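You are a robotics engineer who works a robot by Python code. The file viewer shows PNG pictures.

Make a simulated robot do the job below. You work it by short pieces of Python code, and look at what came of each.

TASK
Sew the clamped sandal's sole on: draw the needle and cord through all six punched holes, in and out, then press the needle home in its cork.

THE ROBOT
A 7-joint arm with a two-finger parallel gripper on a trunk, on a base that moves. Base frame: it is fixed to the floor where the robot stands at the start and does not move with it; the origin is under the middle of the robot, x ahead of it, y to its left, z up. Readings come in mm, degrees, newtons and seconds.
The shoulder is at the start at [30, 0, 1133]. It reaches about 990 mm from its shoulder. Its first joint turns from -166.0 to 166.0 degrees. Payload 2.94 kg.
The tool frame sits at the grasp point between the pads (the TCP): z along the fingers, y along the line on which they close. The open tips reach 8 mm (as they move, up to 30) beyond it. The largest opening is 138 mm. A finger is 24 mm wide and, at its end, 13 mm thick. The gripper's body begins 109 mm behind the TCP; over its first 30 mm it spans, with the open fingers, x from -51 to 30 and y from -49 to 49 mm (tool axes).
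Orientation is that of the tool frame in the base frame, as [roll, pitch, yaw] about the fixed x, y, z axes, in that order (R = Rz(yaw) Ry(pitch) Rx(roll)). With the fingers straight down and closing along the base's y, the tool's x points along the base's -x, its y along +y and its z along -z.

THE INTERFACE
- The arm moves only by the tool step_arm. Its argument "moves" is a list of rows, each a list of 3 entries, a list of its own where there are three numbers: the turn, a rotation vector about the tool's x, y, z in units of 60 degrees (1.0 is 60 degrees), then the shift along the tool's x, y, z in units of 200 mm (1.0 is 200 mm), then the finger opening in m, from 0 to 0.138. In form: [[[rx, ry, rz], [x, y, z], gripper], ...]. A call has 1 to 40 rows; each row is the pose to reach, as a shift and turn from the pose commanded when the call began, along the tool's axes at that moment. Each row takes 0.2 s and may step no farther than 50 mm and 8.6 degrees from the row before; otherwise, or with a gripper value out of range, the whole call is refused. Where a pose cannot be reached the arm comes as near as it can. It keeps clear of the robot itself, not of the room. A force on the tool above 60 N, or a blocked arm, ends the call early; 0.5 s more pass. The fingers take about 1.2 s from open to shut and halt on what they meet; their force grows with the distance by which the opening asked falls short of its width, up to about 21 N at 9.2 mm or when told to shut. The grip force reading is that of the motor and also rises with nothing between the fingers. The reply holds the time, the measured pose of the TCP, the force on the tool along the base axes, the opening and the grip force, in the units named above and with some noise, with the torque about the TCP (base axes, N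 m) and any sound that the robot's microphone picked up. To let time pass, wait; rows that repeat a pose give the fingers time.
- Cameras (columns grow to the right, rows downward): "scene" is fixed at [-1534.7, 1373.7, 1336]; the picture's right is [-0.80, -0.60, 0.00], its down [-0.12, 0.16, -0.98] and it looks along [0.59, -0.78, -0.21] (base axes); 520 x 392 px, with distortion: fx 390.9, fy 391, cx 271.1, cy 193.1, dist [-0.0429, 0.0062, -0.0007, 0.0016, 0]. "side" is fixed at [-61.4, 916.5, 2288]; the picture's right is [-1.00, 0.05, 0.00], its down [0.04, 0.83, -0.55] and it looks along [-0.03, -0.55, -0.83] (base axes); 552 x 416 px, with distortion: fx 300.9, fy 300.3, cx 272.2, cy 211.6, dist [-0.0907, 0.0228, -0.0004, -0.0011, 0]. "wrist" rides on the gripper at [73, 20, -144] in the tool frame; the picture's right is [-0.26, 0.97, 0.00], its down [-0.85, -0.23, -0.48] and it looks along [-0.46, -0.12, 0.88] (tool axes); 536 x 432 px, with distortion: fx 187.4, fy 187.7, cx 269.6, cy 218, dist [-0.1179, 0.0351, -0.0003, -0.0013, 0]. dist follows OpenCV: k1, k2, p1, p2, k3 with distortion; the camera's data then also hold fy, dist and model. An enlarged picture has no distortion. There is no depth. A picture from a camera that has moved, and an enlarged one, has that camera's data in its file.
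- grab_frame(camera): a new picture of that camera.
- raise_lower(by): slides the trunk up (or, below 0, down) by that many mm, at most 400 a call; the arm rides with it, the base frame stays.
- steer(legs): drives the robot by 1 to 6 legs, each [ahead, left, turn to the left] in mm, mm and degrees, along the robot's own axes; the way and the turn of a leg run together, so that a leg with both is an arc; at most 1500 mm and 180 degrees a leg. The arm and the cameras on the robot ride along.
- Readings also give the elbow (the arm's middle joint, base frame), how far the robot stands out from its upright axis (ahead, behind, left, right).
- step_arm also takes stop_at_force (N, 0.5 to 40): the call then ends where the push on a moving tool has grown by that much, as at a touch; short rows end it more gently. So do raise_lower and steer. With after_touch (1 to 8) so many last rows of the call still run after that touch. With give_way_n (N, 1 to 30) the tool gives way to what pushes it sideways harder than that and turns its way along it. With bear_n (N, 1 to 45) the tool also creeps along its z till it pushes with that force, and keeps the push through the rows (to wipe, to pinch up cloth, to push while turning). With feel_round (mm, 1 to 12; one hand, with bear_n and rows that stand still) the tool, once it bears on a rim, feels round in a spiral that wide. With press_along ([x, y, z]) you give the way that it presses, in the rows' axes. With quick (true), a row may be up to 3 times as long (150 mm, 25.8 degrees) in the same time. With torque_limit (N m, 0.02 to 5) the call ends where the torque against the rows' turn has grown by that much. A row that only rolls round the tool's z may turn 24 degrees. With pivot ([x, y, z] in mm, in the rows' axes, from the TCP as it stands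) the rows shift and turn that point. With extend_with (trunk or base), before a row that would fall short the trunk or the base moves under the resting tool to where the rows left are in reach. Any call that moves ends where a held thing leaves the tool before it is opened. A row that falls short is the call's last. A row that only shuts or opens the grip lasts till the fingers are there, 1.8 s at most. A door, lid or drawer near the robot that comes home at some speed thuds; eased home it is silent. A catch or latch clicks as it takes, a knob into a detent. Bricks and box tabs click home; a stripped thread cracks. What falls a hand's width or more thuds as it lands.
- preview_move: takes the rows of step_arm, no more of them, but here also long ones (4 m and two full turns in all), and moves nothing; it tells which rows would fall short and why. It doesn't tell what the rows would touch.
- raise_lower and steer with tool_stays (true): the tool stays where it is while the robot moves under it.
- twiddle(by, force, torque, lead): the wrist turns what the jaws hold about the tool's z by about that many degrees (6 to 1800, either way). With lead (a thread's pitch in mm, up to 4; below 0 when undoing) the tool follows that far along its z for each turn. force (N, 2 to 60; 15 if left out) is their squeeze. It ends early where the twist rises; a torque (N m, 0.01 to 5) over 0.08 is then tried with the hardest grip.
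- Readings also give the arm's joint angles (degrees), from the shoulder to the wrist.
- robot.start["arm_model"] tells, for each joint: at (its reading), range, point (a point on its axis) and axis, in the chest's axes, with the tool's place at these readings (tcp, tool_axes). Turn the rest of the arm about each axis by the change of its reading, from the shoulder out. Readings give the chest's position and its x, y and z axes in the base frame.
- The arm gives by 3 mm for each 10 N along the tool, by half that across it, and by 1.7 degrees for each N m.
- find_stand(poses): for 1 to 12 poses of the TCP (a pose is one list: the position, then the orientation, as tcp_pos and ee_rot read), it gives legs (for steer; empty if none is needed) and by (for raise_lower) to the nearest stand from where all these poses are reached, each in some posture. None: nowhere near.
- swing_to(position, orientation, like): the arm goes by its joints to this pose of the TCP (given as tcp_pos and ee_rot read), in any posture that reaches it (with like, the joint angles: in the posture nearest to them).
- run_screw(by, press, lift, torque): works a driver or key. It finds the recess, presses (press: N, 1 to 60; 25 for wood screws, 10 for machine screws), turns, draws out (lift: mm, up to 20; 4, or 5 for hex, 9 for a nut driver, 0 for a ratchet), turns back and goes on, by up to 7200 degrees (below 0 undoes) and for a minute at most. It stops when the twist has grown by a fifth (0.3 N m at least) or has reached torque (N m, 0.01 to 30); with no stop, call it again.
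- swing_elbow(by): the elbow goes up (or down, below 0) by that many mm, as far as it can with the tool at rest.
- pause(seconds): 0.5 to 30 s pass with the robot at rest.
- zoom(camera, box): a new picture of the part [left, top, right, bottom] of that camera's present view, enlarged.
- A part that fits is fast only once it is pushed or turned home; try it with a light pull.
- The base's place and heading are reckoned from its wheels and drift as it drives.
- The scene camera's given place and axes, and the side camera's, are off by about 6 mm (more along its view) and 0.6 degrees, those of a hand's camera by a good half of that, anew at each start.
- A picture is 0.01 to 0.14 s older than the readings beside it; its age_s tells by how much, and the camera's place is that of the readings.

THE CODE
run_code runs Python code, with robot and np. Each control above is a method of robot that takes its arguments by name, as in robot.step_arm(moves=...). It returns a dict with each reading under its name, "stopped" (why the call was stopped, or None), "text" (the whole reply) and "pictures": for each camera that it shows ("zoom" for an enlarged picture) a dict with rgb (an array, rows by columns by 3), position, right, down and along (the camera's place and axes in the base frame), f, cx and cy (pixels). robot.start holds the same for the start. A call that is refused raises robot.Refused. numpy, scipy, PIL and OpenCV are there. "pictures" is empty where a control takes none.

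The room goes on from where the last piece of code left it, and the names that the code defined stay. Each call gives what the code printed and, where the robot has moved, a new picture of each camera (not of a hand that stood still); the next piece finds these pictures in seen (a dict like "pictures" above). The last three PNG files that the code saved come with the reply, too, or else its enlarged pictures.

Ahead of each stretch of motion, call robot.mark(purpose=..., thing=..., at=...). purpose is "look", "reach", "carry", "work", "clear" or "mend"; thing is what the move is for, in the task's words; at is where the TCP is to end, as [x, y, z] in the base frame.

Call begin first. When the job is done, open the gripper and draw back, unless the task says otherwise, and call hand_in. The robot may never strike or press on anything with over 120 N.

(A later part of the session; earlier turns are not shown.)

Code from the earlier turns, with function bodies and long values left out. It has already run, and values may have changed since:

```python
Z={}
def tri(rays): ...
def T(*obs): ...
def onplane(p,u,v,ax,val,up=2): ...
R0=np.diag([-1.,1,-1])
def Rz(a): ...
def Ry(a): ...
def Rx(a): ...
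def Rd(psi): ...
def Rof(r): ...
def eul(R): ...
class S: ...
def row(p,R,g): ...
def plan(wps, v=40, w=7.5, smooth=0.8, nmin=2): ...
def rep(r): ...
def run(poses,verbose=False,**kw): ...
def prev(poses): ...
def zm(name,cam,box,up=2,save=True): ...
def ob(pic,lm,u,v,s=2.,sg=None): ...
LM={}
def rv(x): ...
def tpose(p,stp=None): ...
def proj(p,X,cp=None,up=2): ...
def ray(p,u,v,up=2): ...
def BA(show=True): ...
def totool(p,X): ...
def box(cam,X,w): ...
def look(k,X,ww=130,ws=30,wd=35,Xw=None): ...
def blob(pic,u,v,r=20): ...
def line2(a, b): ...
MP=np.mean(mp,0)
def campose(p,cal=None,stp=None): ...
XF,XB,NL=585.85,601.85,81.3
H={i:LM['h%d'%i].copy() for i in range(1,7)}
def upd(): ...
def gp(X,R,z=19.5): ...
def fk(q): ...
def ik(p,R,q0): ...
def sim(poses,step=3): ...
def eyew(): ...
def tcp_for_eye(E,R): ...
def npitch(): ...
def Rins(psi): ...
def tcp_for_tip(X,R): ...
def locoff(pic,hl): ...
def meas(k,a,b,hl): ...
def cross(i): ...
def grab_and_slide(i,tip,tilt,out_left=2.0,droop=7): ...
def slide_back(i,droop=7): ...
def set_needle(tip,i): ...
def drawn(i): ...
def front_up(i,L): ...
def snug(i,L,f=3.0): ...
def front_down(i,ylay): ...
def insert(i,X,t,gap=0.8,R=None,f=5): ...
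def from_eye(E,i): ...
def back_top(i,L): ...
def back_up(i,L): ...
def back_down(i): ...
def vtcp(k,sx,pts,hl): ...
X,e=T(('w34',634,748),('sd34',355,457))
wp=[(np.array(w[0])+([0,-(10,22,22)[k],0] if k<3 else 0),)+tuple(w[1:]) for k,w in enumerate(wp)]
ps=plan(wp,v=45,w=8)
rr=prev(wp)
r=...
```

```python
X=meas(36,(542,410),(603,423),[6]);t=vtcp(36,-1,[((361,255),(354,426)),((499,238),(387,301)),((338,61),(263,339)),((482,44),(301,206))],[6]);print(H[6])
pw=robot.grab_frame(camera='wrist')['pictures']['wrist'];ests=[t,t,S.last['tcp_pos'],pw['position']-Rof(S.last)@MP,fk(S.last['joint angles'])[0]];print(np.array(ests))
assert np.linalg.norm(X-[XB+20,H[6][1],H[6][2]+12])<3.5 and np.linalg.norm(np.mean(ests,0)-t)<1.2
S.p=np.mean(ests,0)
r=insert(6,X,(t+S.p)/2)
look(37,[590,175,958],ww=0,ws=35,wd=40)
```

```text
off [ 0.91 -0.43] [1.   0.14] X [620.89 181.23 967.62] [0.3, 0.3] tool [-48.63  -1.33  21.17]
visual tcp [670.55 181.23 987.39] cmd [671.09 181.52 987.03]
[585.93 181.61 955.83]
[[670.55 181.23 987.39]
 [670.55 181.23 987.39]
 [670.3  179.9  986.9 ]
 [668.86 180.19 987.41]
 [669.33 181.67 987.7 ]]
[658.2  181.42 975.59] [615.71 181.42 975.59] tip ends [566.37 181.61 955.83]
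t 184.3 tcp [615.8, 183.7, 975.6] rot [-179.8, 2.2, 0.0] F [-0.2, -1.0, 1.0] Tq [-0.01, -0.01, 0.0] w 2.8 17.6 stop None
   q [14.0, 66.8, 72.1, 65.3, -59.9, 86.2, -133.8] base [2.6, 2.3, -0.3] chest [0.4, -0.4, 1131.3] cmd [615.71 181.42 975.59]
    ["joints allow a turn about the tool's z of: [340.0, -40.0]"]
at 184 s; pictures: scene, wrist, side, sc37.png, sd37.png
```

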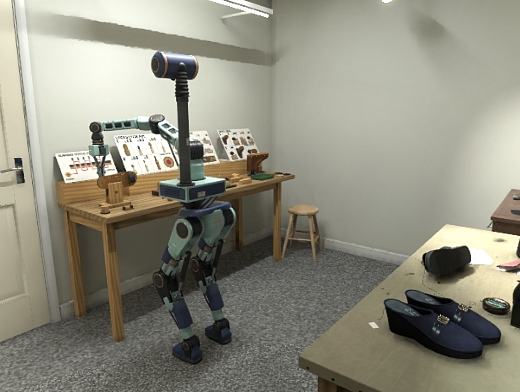

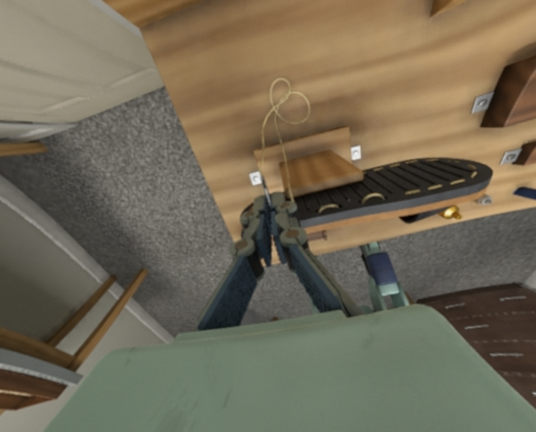

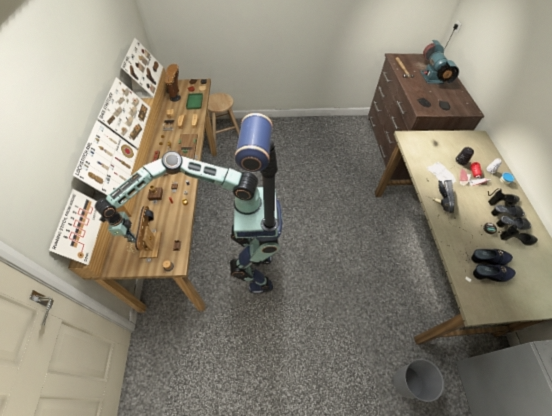

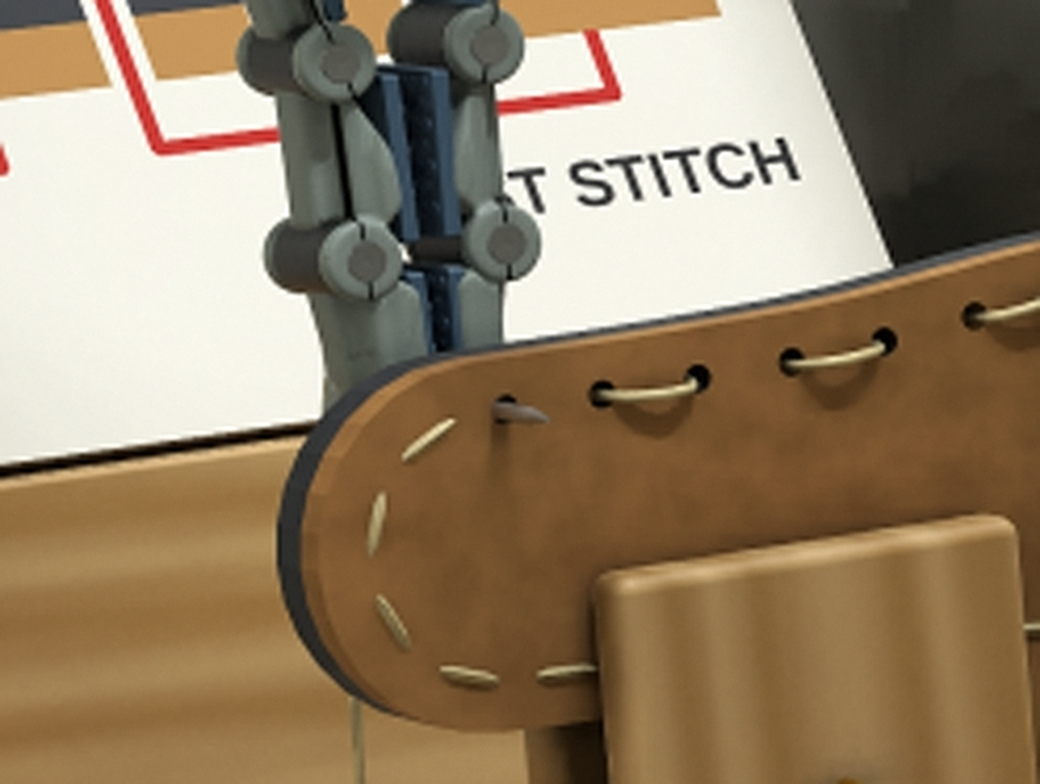

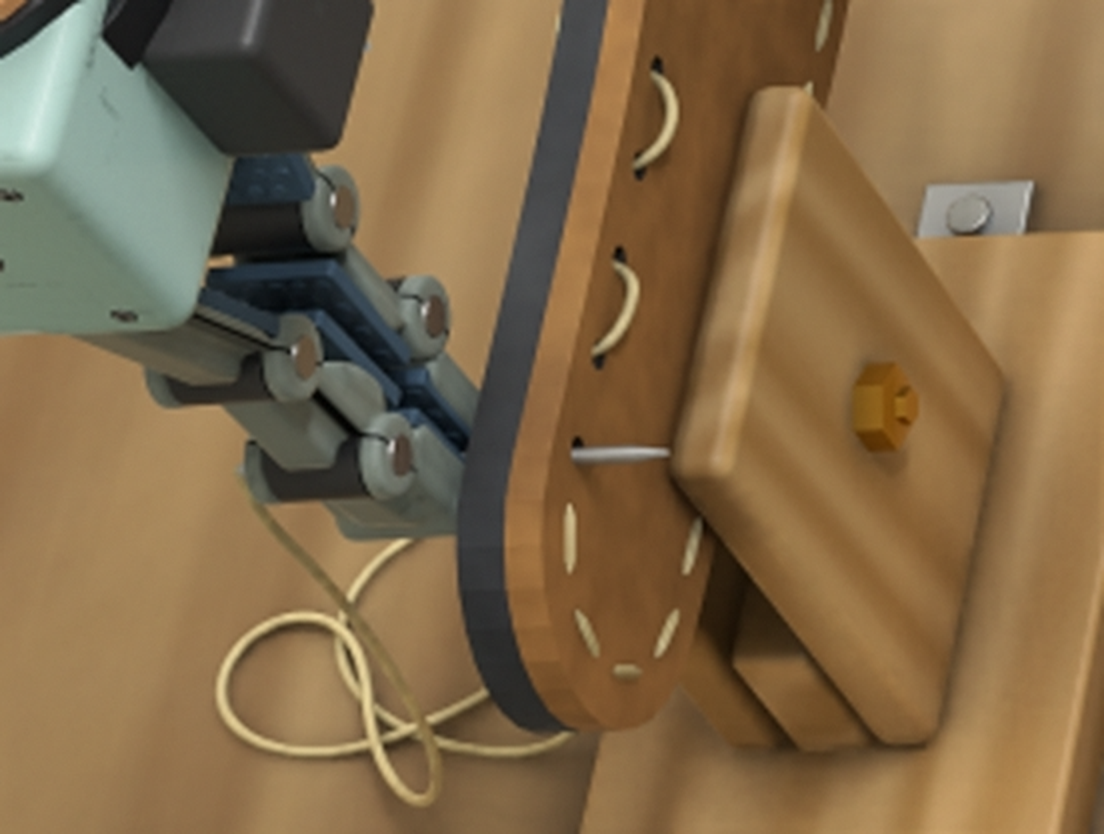

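```python
S.p=S.p+[0.3,0.7,0]
r=cross(6)
look(38,[595,178,958],ww=140,ws=35,wd=40,Xw=[602,181,956])
CK=LM['cork'].copy();print(CK)
y,z=H[6][1:]
base_wp=[([530,y,980],Rd(180),0),([512,y+5,z+45],Rd(160),0),([500,y+8,1140],Ry(-12)@Rd(95),0),([515,y+3,1320],Ry(-45)@Rd(35),0),([528,y,1500],Ry(-72)@R0,0),([534,y,1660],Ry(-88)@R0,0)]
for az in (10,0,-15,-30):
    Rc=Rz(az)@Ry(-81)@Rd(180);pc=CK+[0,0,20]-Rc@[-47,0,26]
    w2=[([535,170,1400],Ry(-50)@Rd(10),0),([515,165,1150],Ry(-35)@Rd(70),0),([490,190,1000],Rz(az/2)@Ry(-50)@Rd(140),0),(pc+[0,0,30],Rc,0),(pc,Rc,0),(pc-[0,0,56],Rc,0),(pc-[0,0,56]-Rc[:,2]*50,Rc,0)]
    print(az,pc);prev(base_wp+w2)
```

```text
t 184.9 tcp [615.8, 183.8, 975.6] rot [-179.8, 2.2, 0.0] F [0.5, -0.1, -0.2] Tq [0.0, -0.03, 0.05] w 13.9 0.1 stop None
   q [14.0, 66.8, 72.1, 65.3, -59.9, 86.2, -133.9] base [2.6, 2.3, -0.3] chest [0.3, -0.4, 1131.3] cmd [616.01 182.12 975.59]
    ['mean force: [-0.24, -0.01, -0.09]', "joints allow a turn about the tool's z of: [340.0, -40.0]"]
t 186.9 tcp [571.4, 181.9, 998.4] rot [179.8, 0.2, 0.0] F [-1.2, -0.4, 0.9] Tq [-0.02, -0.01, 0.01] w 13.9 0.1 stop None
   q [20.5, 61.1, 75.4, 79.9, -58.7, 82.7, -126.5] base [2.6, 2.3, -0.3] chest [0.7, 0.4, 1131.6] cmd [571.35 181.61 997.83]
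    ["joints allow a turn about the tool's z of: [360.0, -50.0]"]
[475.13 258.38 819.01]
10 [457.08 255.2  889.49]
every row is in reach
0 [456.8  258.38 889.49]
every row is in reach
-15 [457.43 263.12 889.49]
every row is in reach
-30 [459.26 267.54 889.49]
every row is in reach
at 187 s; pictures: scene, wrist, side, w38.png, sc38.png, sd38.png
```

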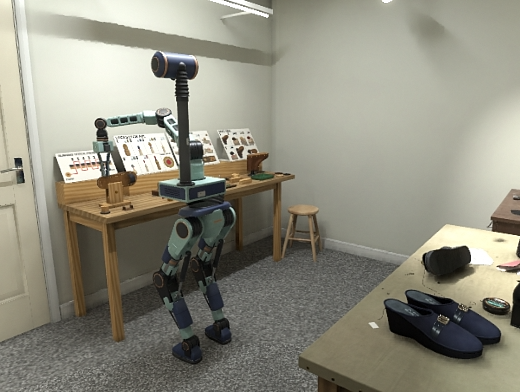

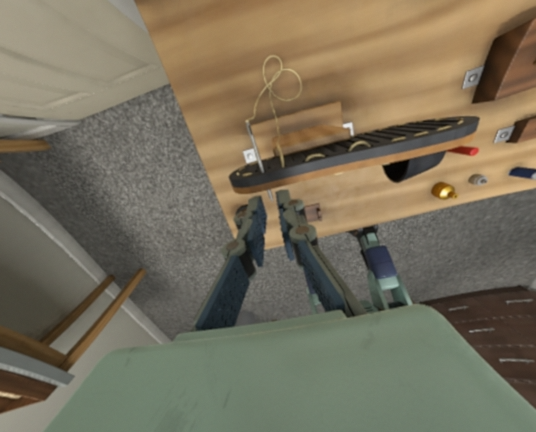

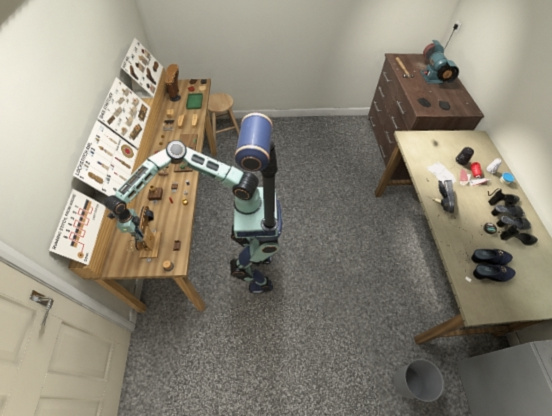

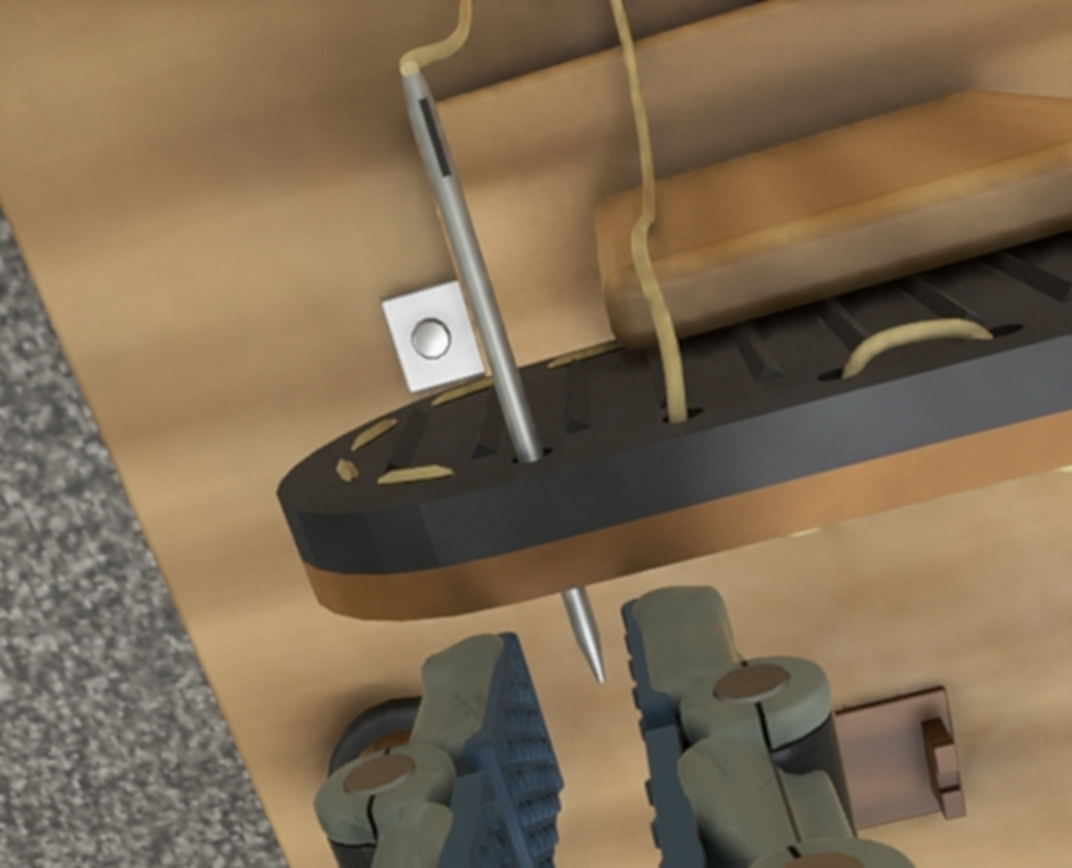

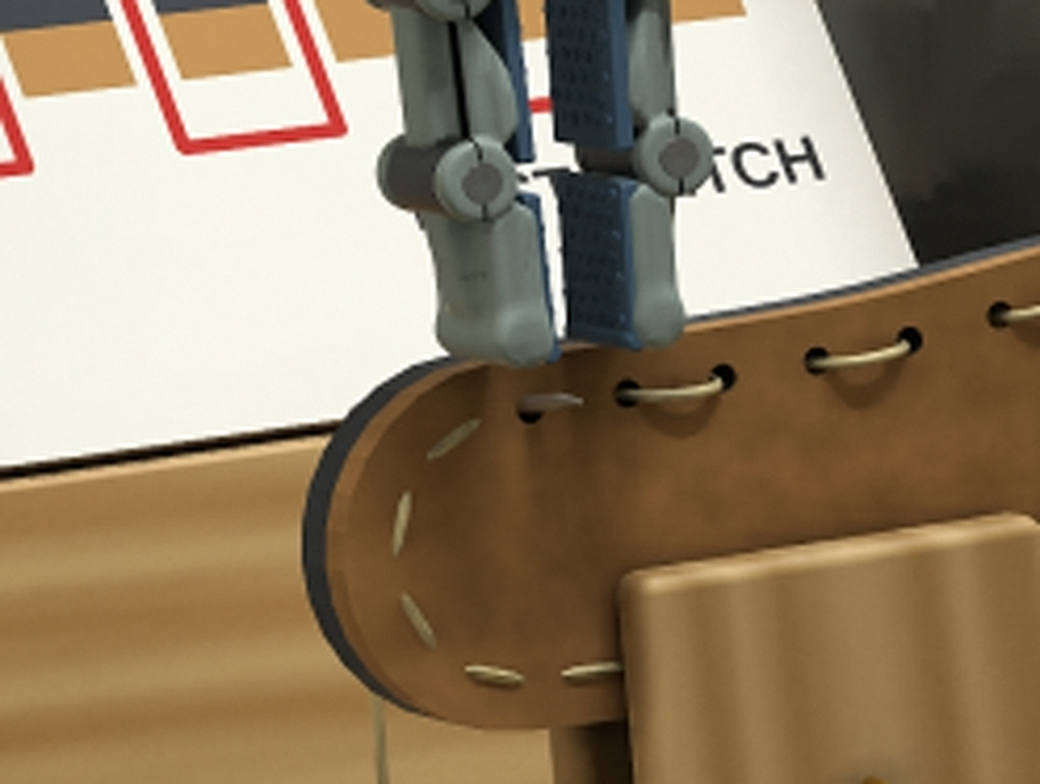

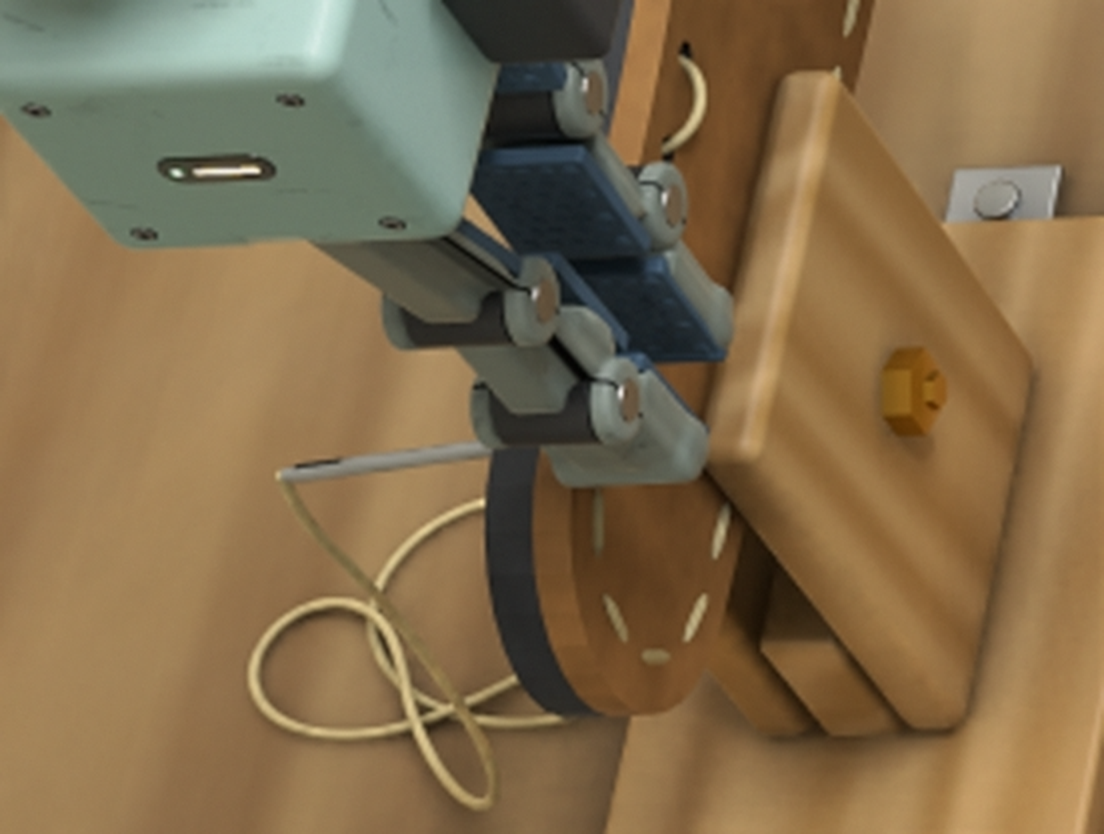

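```python
o=np.array([531,457])-proj(Z['w38'],[XB,*H[6][1:]]);print(o)
tip,e=T(('w38',*(np.array([603,683])-o)),('sc38',585,402));E,e2=T(('w38',*(np.array([410,72])-o)),('sd38',280,475));print(tip,e,E,e2,np.linalg.norm(tip-E),from_eye(E,6))
tilt=np.degrees(np.arcsin((tip-E)[2]/NL));print(tilt)
assert 565<tip[0]<571 and 0<tilt<10
tip[1]=H[6][1]-0.6
r=grab_and_slide(6,tip,tilt,out_left=1.0)
zm('w39a','wrist',box('wrist',[590,178,957],110));
```

```text
[-2.86  4.24]
[568.51 180.12 958.93] [0.3, 0.3] [649.75 183.56 948.96] [0.1, 0.1] 81.92025296297147 (array([569.1 , 180.74, 958.87]), np.float64(7.002920438782723))
7.044549180076208
grip [572.45 181.31 977.95] pull 46.34340738313483
t 188.6 tcp [571.3, 181.2, 978.6] rot [179.8, 0.2, 0.0] F [-0.4, 0.2, 0.0] Tq [0.01, -0.02, 0.0] w 13.9 0.0 stop None
   q [20.6, 62.8, 74.9, 80.9, -60.3, 81.3, -125.8] base [2.6, 2.3, -0.3] chest [-0.5, 0.0, 1131.4] cmd [572.45 181.31 977.95]
    ["joints allow a turn about the tool's z of: [360.0, -50.0]"]
t 189.4 tcp [571.6, 181.0, 978.5] rot [179.8, 0.2, 0.0] F [0.6, -0.3, -0.3] Tq [0.03, -0.01, 0.01] w 2.8 17.4 stop None
   q [20.6, 62.8, 74.9, 80.8, -60.3, 81.3, -125.8] base [2.6, 2.3, -0.3] chest [-0.5, 0.0, 1131.4] cmd [572.45 181.31 977.95]
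    ['mean force: [0.19, 0.26, 0.0]', "joints allow a turn about the tool's z of: [360.0, -50.0]"]
t 191.1 tcp [525.8, 181.6, 983.7] rot [179.8, 0.3, -0.1] F [0.4, -0.2, -0.4] Tq [-0.02, 0.04, -0.04] w 2.8 17.9 stop None
   q [24.9, 58.8, 76.9, 91.5, -58.3, 78.4, -120.4] base [2.6, 2.3, -0.3] chest [-0.4, 0.0, 1131.4] cmd [526.46 181.31 983.63]
    ["joints allow a turn about the tool's z of: [360.0, -60.0]"]
at 191 s; pictures: scene, wrist, side, w39a.png
```

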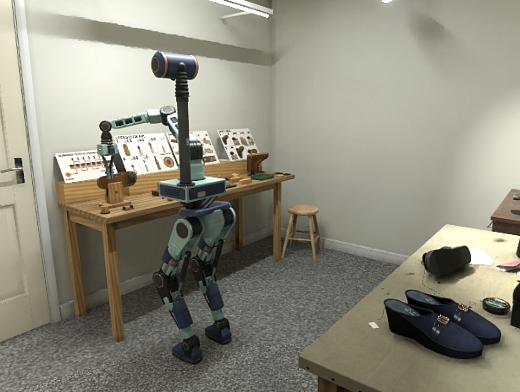

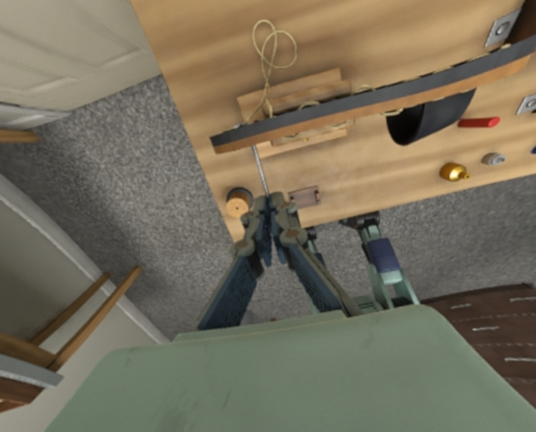

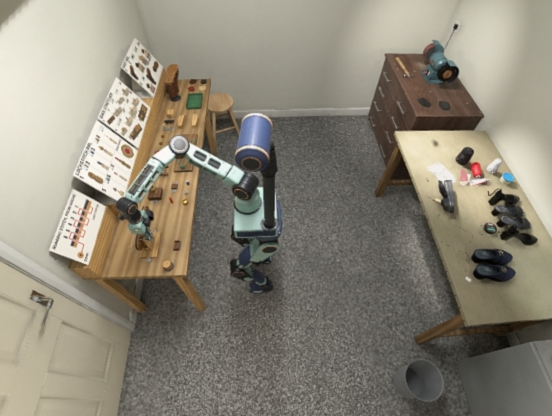

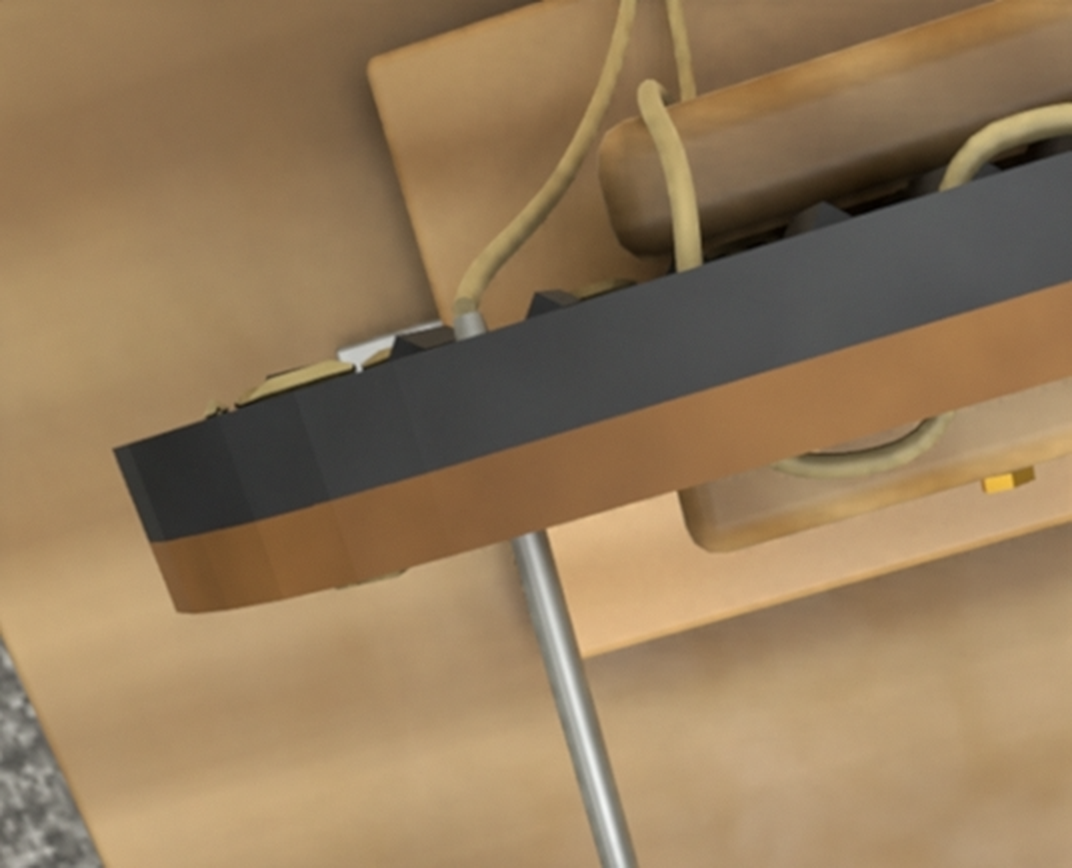

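```python
y,z=H[6][1:];Rg=Rz(180)@Ry(1)@R0;p3=gp([XF-13.3,y,z-3.6],Rg,z=18.5)
robot.mark(purpose='reach',thing='needle, nearer its eye',at=p3.tolist())
r=run([(S.p,S.R,14)])
r=run(plan([(p3,Rg,14)],v=11,smooth=0.5))
look(39,[560,180,955],ww=130,ws=35,wd=40,Xw=[575,181,955])
```

```text
t 192.0 tcp [525.8, 181.7, 983.5] rot [-180.0, 0.1, -0.1] F [-0.1, -0.2, 0.1] Tq [0.02, 0.02, -0.04] w 13.9 0.0 stop None
   q [25.1, 58.7, 77.0, 91.8, -58.3, 78.0, -120.3] base [2.6, 2.3, -0.3] chest [-0.5, 0.0, 1131.4] cmd [526.46 181.31 983.63]
    ['mean force: [-0.08, 0.09, -0.39]', "joints allow a turn about the tool's z of: [360.0, -60.0]"]
t 193.8 tcp [571.4, 181.9, 972.6] rot [-179.9, -0.8, 0.0] F [-0.5, -0.3, 0.2] Tq [0.03, 0.03, 0.02] w 13.9 0.1 stop None
   q [21.2, 62.6, 74.4, 82.7, -61.0, 79.1, -125.0] base [2.6, 2.3, -0.3] chest [-0.5, 0.0, 1131.7] cmd [572.23 181.61 970.73]
    ["joints allow a turn about the tool's z of: [360.0, -50.0]"]
at 194 s; pictures: scene, wrist, side, w39.png, sc39.png, sd39.png
```

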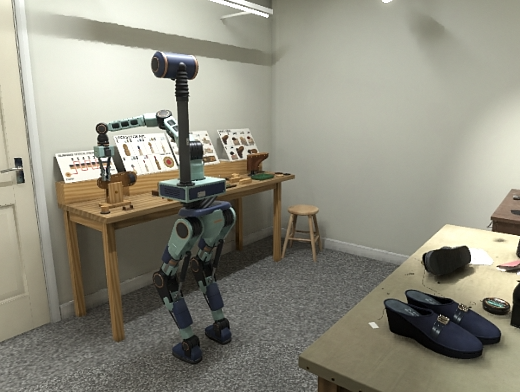

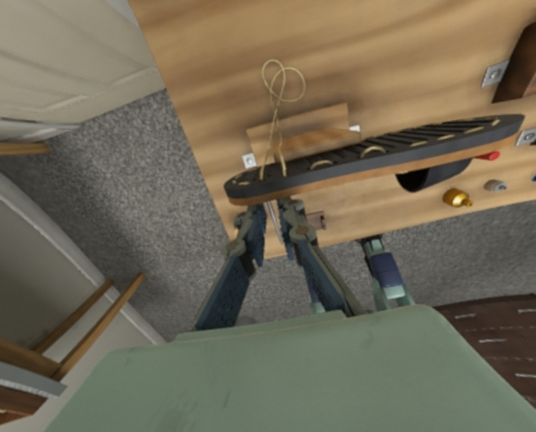

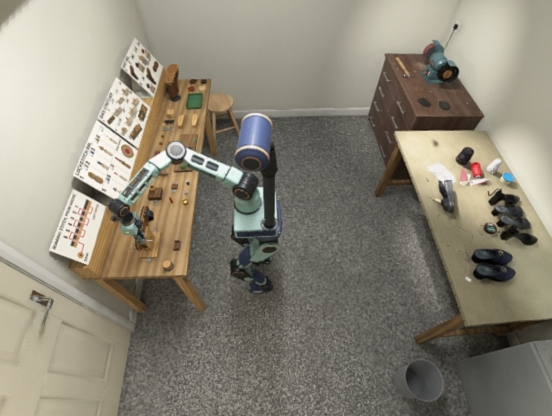

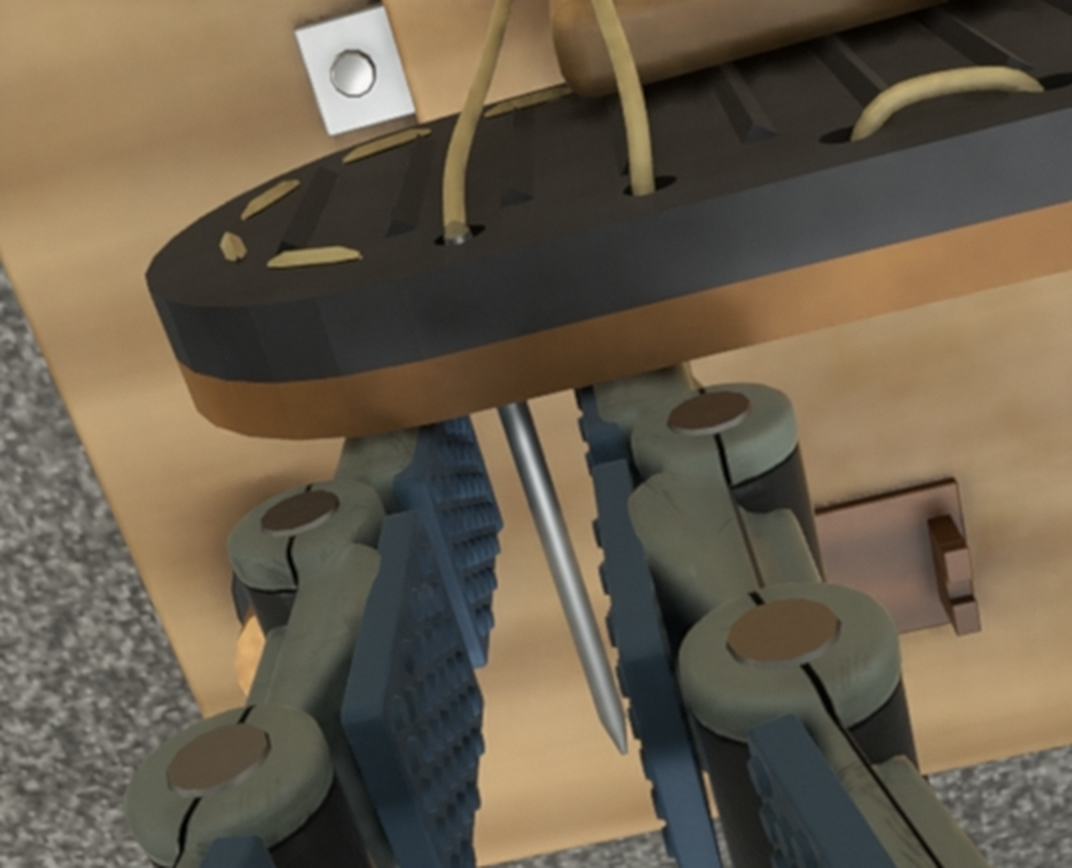

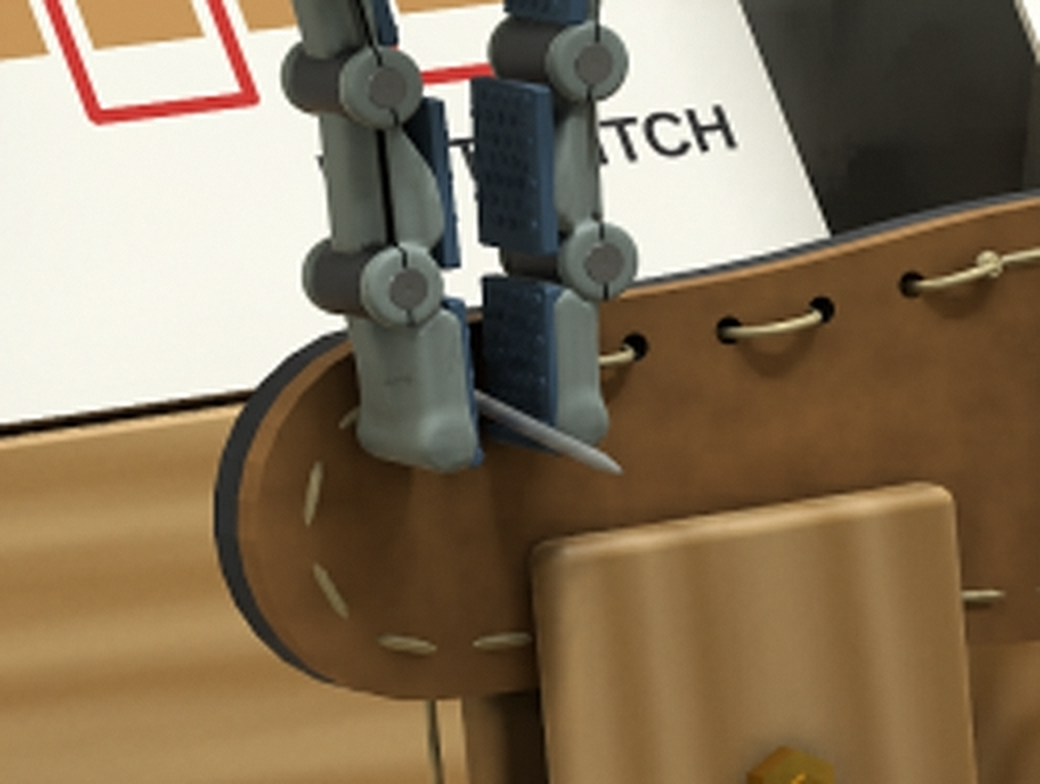

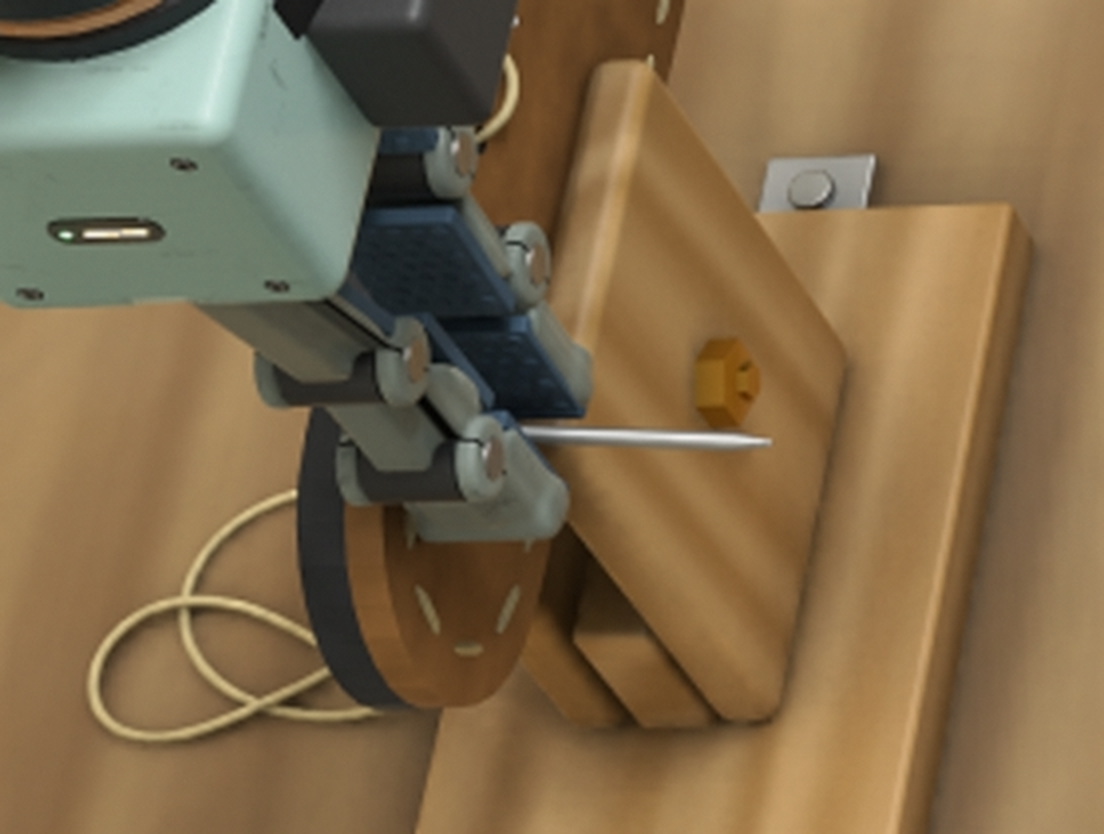

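```python
X,e=T(('sc39',623,472),('sd39',774,442));print(X,e);set_needle(X,6)
r=run([(S.p,S.R,0)]);assert r['grip_width']>2
wp=front_up(6,642);d=S.R@(S.tip-S.eye)/NL;wp[0]=(S.p+d*27,S.R,0,10)
Rt=Ry(-94)@R0;wp[-1]=(tcp_for_eye([552,H[6][1],H[6][2]+641],Rt),Rt,0)
ps=plan(wp,v=40,w=8,smooth=0.6);rr=prev(wp)
if 'every row' in rr['text']:
    robot.mark(purpose='work',thing='draw cord through hole 6',at=(wp[-1][0]+[0,0,28]).tolist())
    r=run(ps);print('drawn',drawn(6))
    if not r['stopped'] and np.linalg.norm(r['ft_force'])<2.5: r=snug(6,674,4)
    look(40,[590,135,955],ww=0,ws=38,wd=45)
```

```text
[522.53 181.4  943.59] [0.2, 0.2]
tip [-49.28   0.    27.63] eye [31.04  0.   14.99] pitch 8.942412286882096
t 194.6 tcp [571.3, 181.9, 971.5] rot [-179.9, -0.8, 0.0] F [0.8, -0.8, 0.0] Tq [0.0, 0.02, -0.02] w 3.2 17.9 stop None
   q [21.2, 62.6, 74.4, 82.8, -61.0, 79.1, -124.9] base [2.6, 2.3, -0.3] chest [-0.5, 0.0, 1131.7] cmd [572.23 181.61 970.73]
    ['mean force: [-0.16, 0.11, 0.36]', "joints allow a turn about the tool's z of: [360.0, -50.0]"]
every row is in reach
t 201.8 tcp [534.9, 184.0, 1626.9] rot [1.5, 86.1, 1.5] F [0.4, -0.5, 0.2] Tq [0.01, -0.03, 0.02] w 2.9 17.6 stop None
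   q [75.0, 19.2, 134.4, 87.0, -98.3, 57.2, 73.3] base [2.6, 2.3, -0.3] chest [-0.4, -0.1, 1131.5] cmd [ 534.88  181.61 1626.75]
    ["joints allow a turn about the tool's z of: [100.0, -240.0]"]
drawn 642.0213837940001
t: 204.0
tcp_pos: [534.1, 182.7, 1647.5]
ee_rot: [1.3, 86.3, 1.1]
ft_force: [0.6, -0.8, -3.5]
torque: [-0.01, 0.03, 0.0]
grip_width: 2.9
grip_force: 18.2
joint angles: [73.4, 17.9, 133.1, 82.2, -95.3, 57.2, 69.0]
elbow: [79.6, -78.6, 1479.2]
joints allow a turn about the tool's z of: [100.0, -240.0]
trunk travel left (down, up): [-352.0, 102.0]
robot x, y, heading: [2.6, 2.3, -0.3]
stands out: [562.0, 283.0, 283.0, 283.0]
chest position: [-0.1, 0.1, 1131.5]
chest axes: [[1.0, 0.0, -0.0005], [0.0, 1.0, -0.0001], [0.0005, 0.0001, 1.0]]
stopped in row 8: the force on the tool changed by as much as was asked; the commanded pose now lies on the row's line, as far along as the tool got
drawn 662.5774374711891
at 204 s; pictures: scene, wrist, side, sc40.png, sd40.png
```

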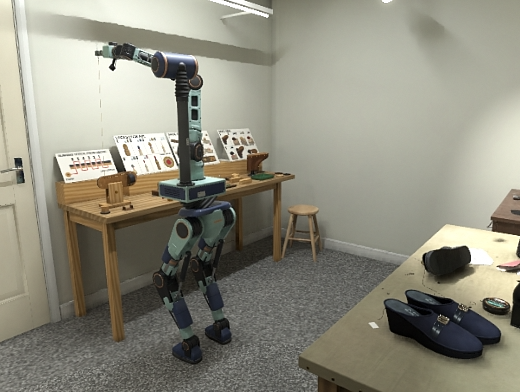

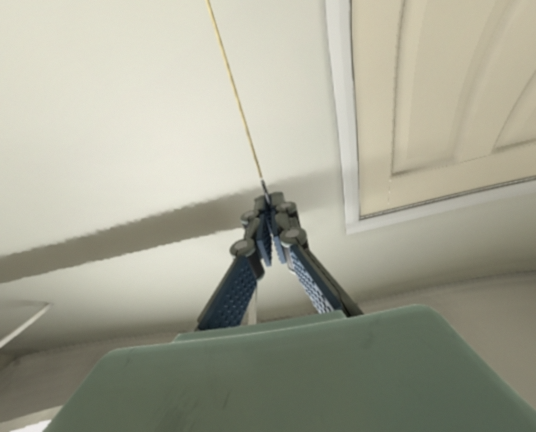

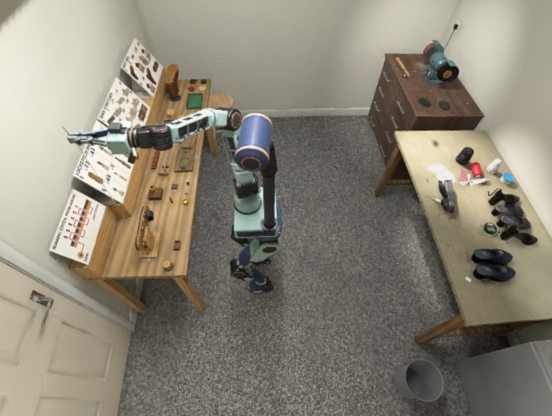

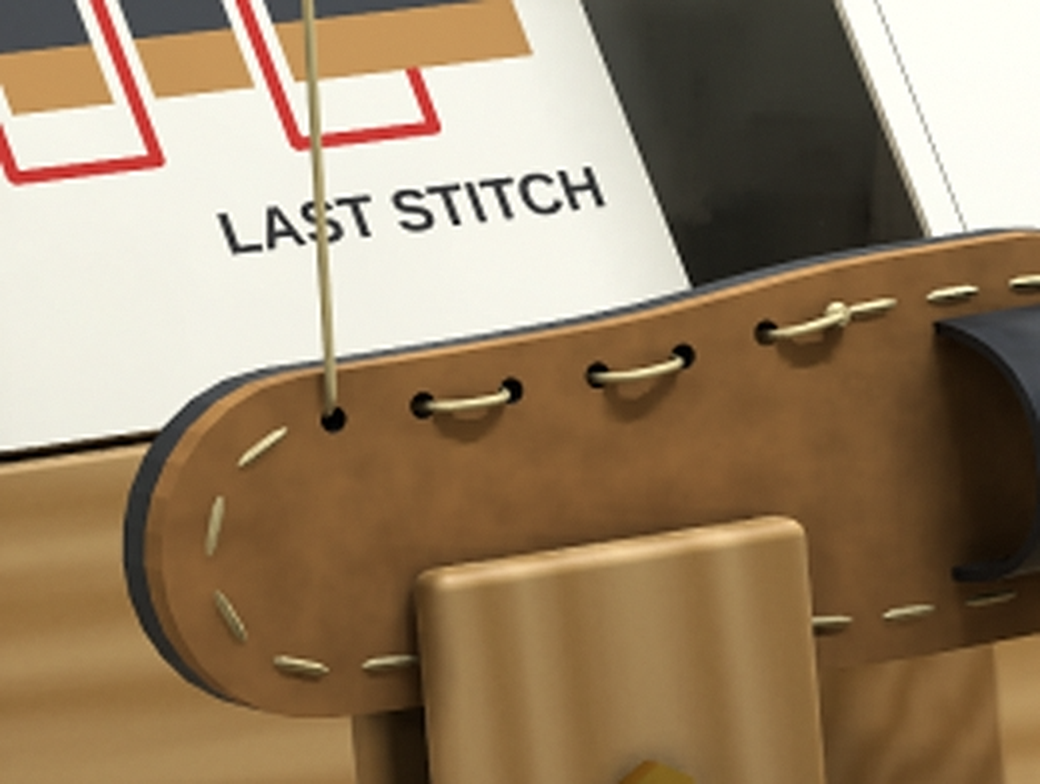

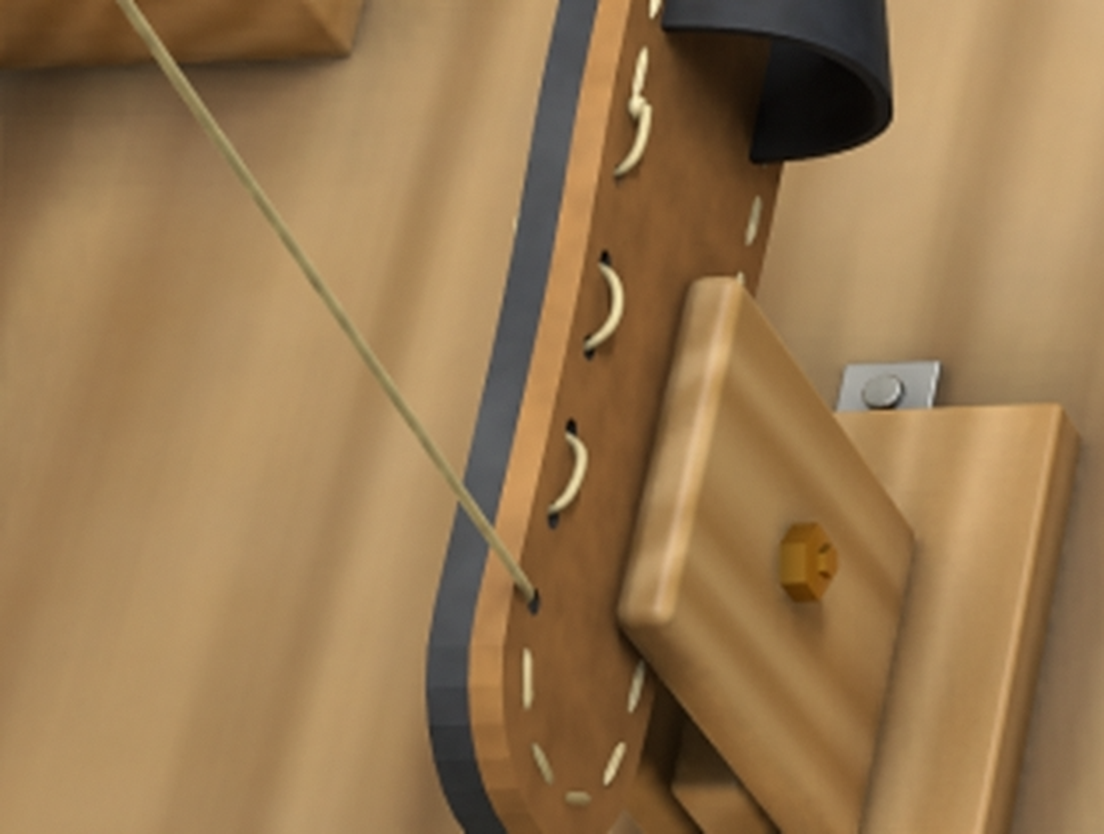

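```python
Rc=Ry(-(90-npitch()))@Rd(180);pc=tcp_for_tip(CK+[0,0,16],Rc);print(pc)
wp=[([535,175,1400],Ry(-52)@Rd(10),0),([515,180,1160],Ry(-38)@Rd(70),0),([488,205,1010],Ry(-52)@Rd(140),0),(pc+[0,0,35],Rc,0),(pc,Rc,0,14)]
ps=plan(wp,v=40,w=8);print(len(ps));rr=prev(wp)
if 'every row' in rr['text'] and len(ps)<=40:
    robot.mark(purpose='carry',thing='needle to its cork',at=pc.tolist())
    r=run(ps)
    look(41,CK+[0,0,40],ww=130,ws=35,wd=35,Xw=CK+[0,0,35])
```

```text
[455.5  258.38 887.98]
35
would fall short: row 4 (row 4: joint 4 at its end (1 is at the shoulder); short by 88.0 mm and 261.0 degrees; another posture of the arm reaches the last pose; with extend_with the robot looks for a place from which the rows are in reach)
at 204 s; pictures: scene, wrist, side
```

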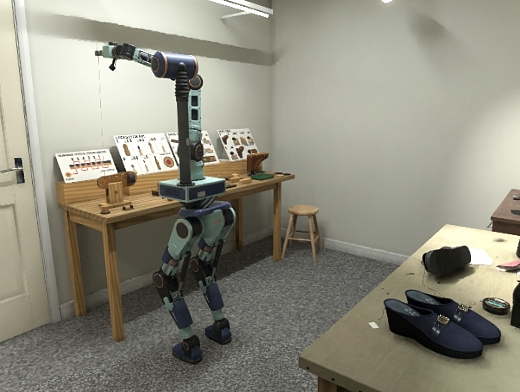

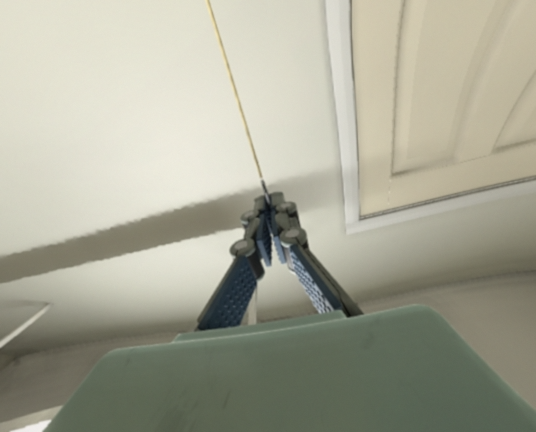

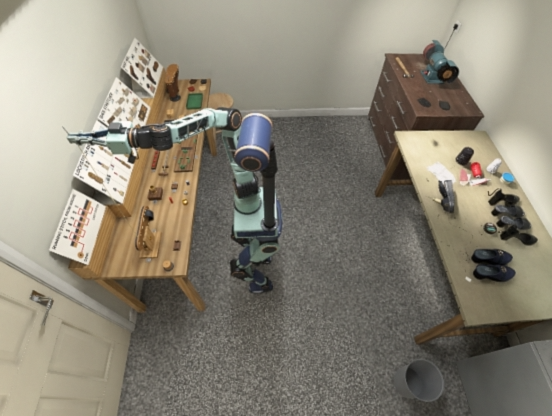

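```python
sim(ps,3)
cands={}
for az in (0,-12,-25):
  Rc=Rz(az)@Ry(-(90-npitch()))@Rd(180);pc=tcp_for_tip(CK+[0,0,16],Rc)
  for nm,mid in dict(
    a=[([535,175,1400],Ry(-52)@Rd(10),0),([515,190,1160],Ry(-30)@Rd(70),0),([495,235,1000],Rz(az/2)@Ry(-45)@Rd(140),0)],
    b=[([535,185,1400],Ry(-45)@Rd(10),0),([515,200,1160],Ry(-15)@Rd(80),0),([495,240,980],Rz(az/2)@Ry(-35)@Rd(150),0)],
    c=[([535,200,1400],Rz(-10)@Ry(-52)@Rd(10),0),([515,230,1160],Rz(-30)@Ry(-45)@Rd(80),0),([495,250,1000],Rz(-30)@Ry(-60)@Rd(150),0)],
    d=[([535,200,1400],Rz(-10)@Ry(-52)@Rd(-10),0),([515,230,1160],Rz(-30)@Ry(-45)@Rd(-80),0),([495,250,1000],Rz(-30)@Ry(-60)@Rd(-150),0)]).items():
    w=mid+[(pc+[0,0,30],Rc,0),(pc,Rc,0,14)];p_=plan(w,v=40,w=8);cands[(az,nm)]=(w,p_)
    print(az,nm,len(p_),end=' ');prev(w+[(pc-[0,0,54],Rc,0),(pc-[60,0,45],Rc,0)])
```

```text
[ 534.  183. 1644.] [ 73.  18. 133.  82. -95.  57.  69.] 0.0
[ 534.  180. 1553.] [ 71.  21. 132.  87. -83.  64.  60.] 0.0
[ 535.  176. 1435.] [ 64.  23. 123.  89. -68.  69.  51.] 0.0
[ 530.  176. 1334.] [ 61.  27. 118.  99. -66.  68.  38.] 0.0
[ 522.  178. 1242.] [ 56.  32. 111. 109. -69.  65.  22.] 0.0
[ 514.  181. 1156.] [ 49.  34. 102. 116. -75.  63.   8.] 0.0
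[ 505.  189. 1104.] [ 42.  33.  94. 125. -86.  60.   1.] 0.0
[ 496.  198. 1054.] [  32.   33.   83.  132. -101.   61.   -5.] 0.0
[ 486.  209. 1005.] [  18.   38.   70.  138. -117.   69.  -10.] 0.0
[470. 234. 963.] [  -5.   51.   51.  138. -130.   93.  -11.] 0.0
[457. 256. 921.] [ -22.   64.   36.  133. -139.  109.  -15.] 0.0
[455. 258. 889.] [ -24.   69.   32.  130. -141.  112.  -14.] 0.0
[455. 258. 888.] [ -24.   69.   32.  130. -141.  112.  -14.] 0.0
0 a 36 would fall short: row 4 (row 4: joint 4, 5 at its end (1 is at the shoulder); short by 69.0 mm and 233.0 degrees; another posture of the arm reaches the last pose; with extend_with the robot looks for a place from which the rows are in reach)
0 b 37 would fall short: row 4 (row 4: joint 2, 4, 5 at its end (1 is at the shoulder); short by 52.0 mm and 220.0 degrees; another posture of the arm reaches the last pose; with extend_with the robot looks for a place from which the rows are in reach)
0 c 35 would fall short: row 4, 5, 6, 7 (row 4: joint 5, 7 at its end (1 is at the shoulder); short by 42.0 mm and 141.0 degrees; another posture of the arm reaches the last pose; with extend_with the robot looks for a place from which the rows are in reach)
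0 d 37 would fall short: row 3, 4, 5, 6, 7 (row 3: the arm would meet the robot's body; short by 81.0 mm and 39.0 degrees; another posture of the arm reaches the last pose; with extend_with the robot looks for a place from which the rows are in reach)
-12 a 35 every row is in reach
-12 b 36 every row is in reach
-12 c 34 every row is in reach
-12 d 36 would fall short: row 3, 4 (row 3: the arm would meet the robot's body; short by 81.0 mm and 39.0 degrees; another posture of the arm reaches the last pose; with extend_with the robot looks for a place from which the rows are in reach)
-25 a 34 every row is in reach
-25 b 36 every row is in reach
-25 c 33 every row is in reach
-25 d 36 would fall short: row 3, 4 (row 3: the arm would meet the robot's body; short by 81.0 mm and 39.0 degrees; another posture of the arm reaches the last pose; with extend_with the robot looks for a place from which the rows are in reach)
at 204 s; pictures: scene, wrist, side
```

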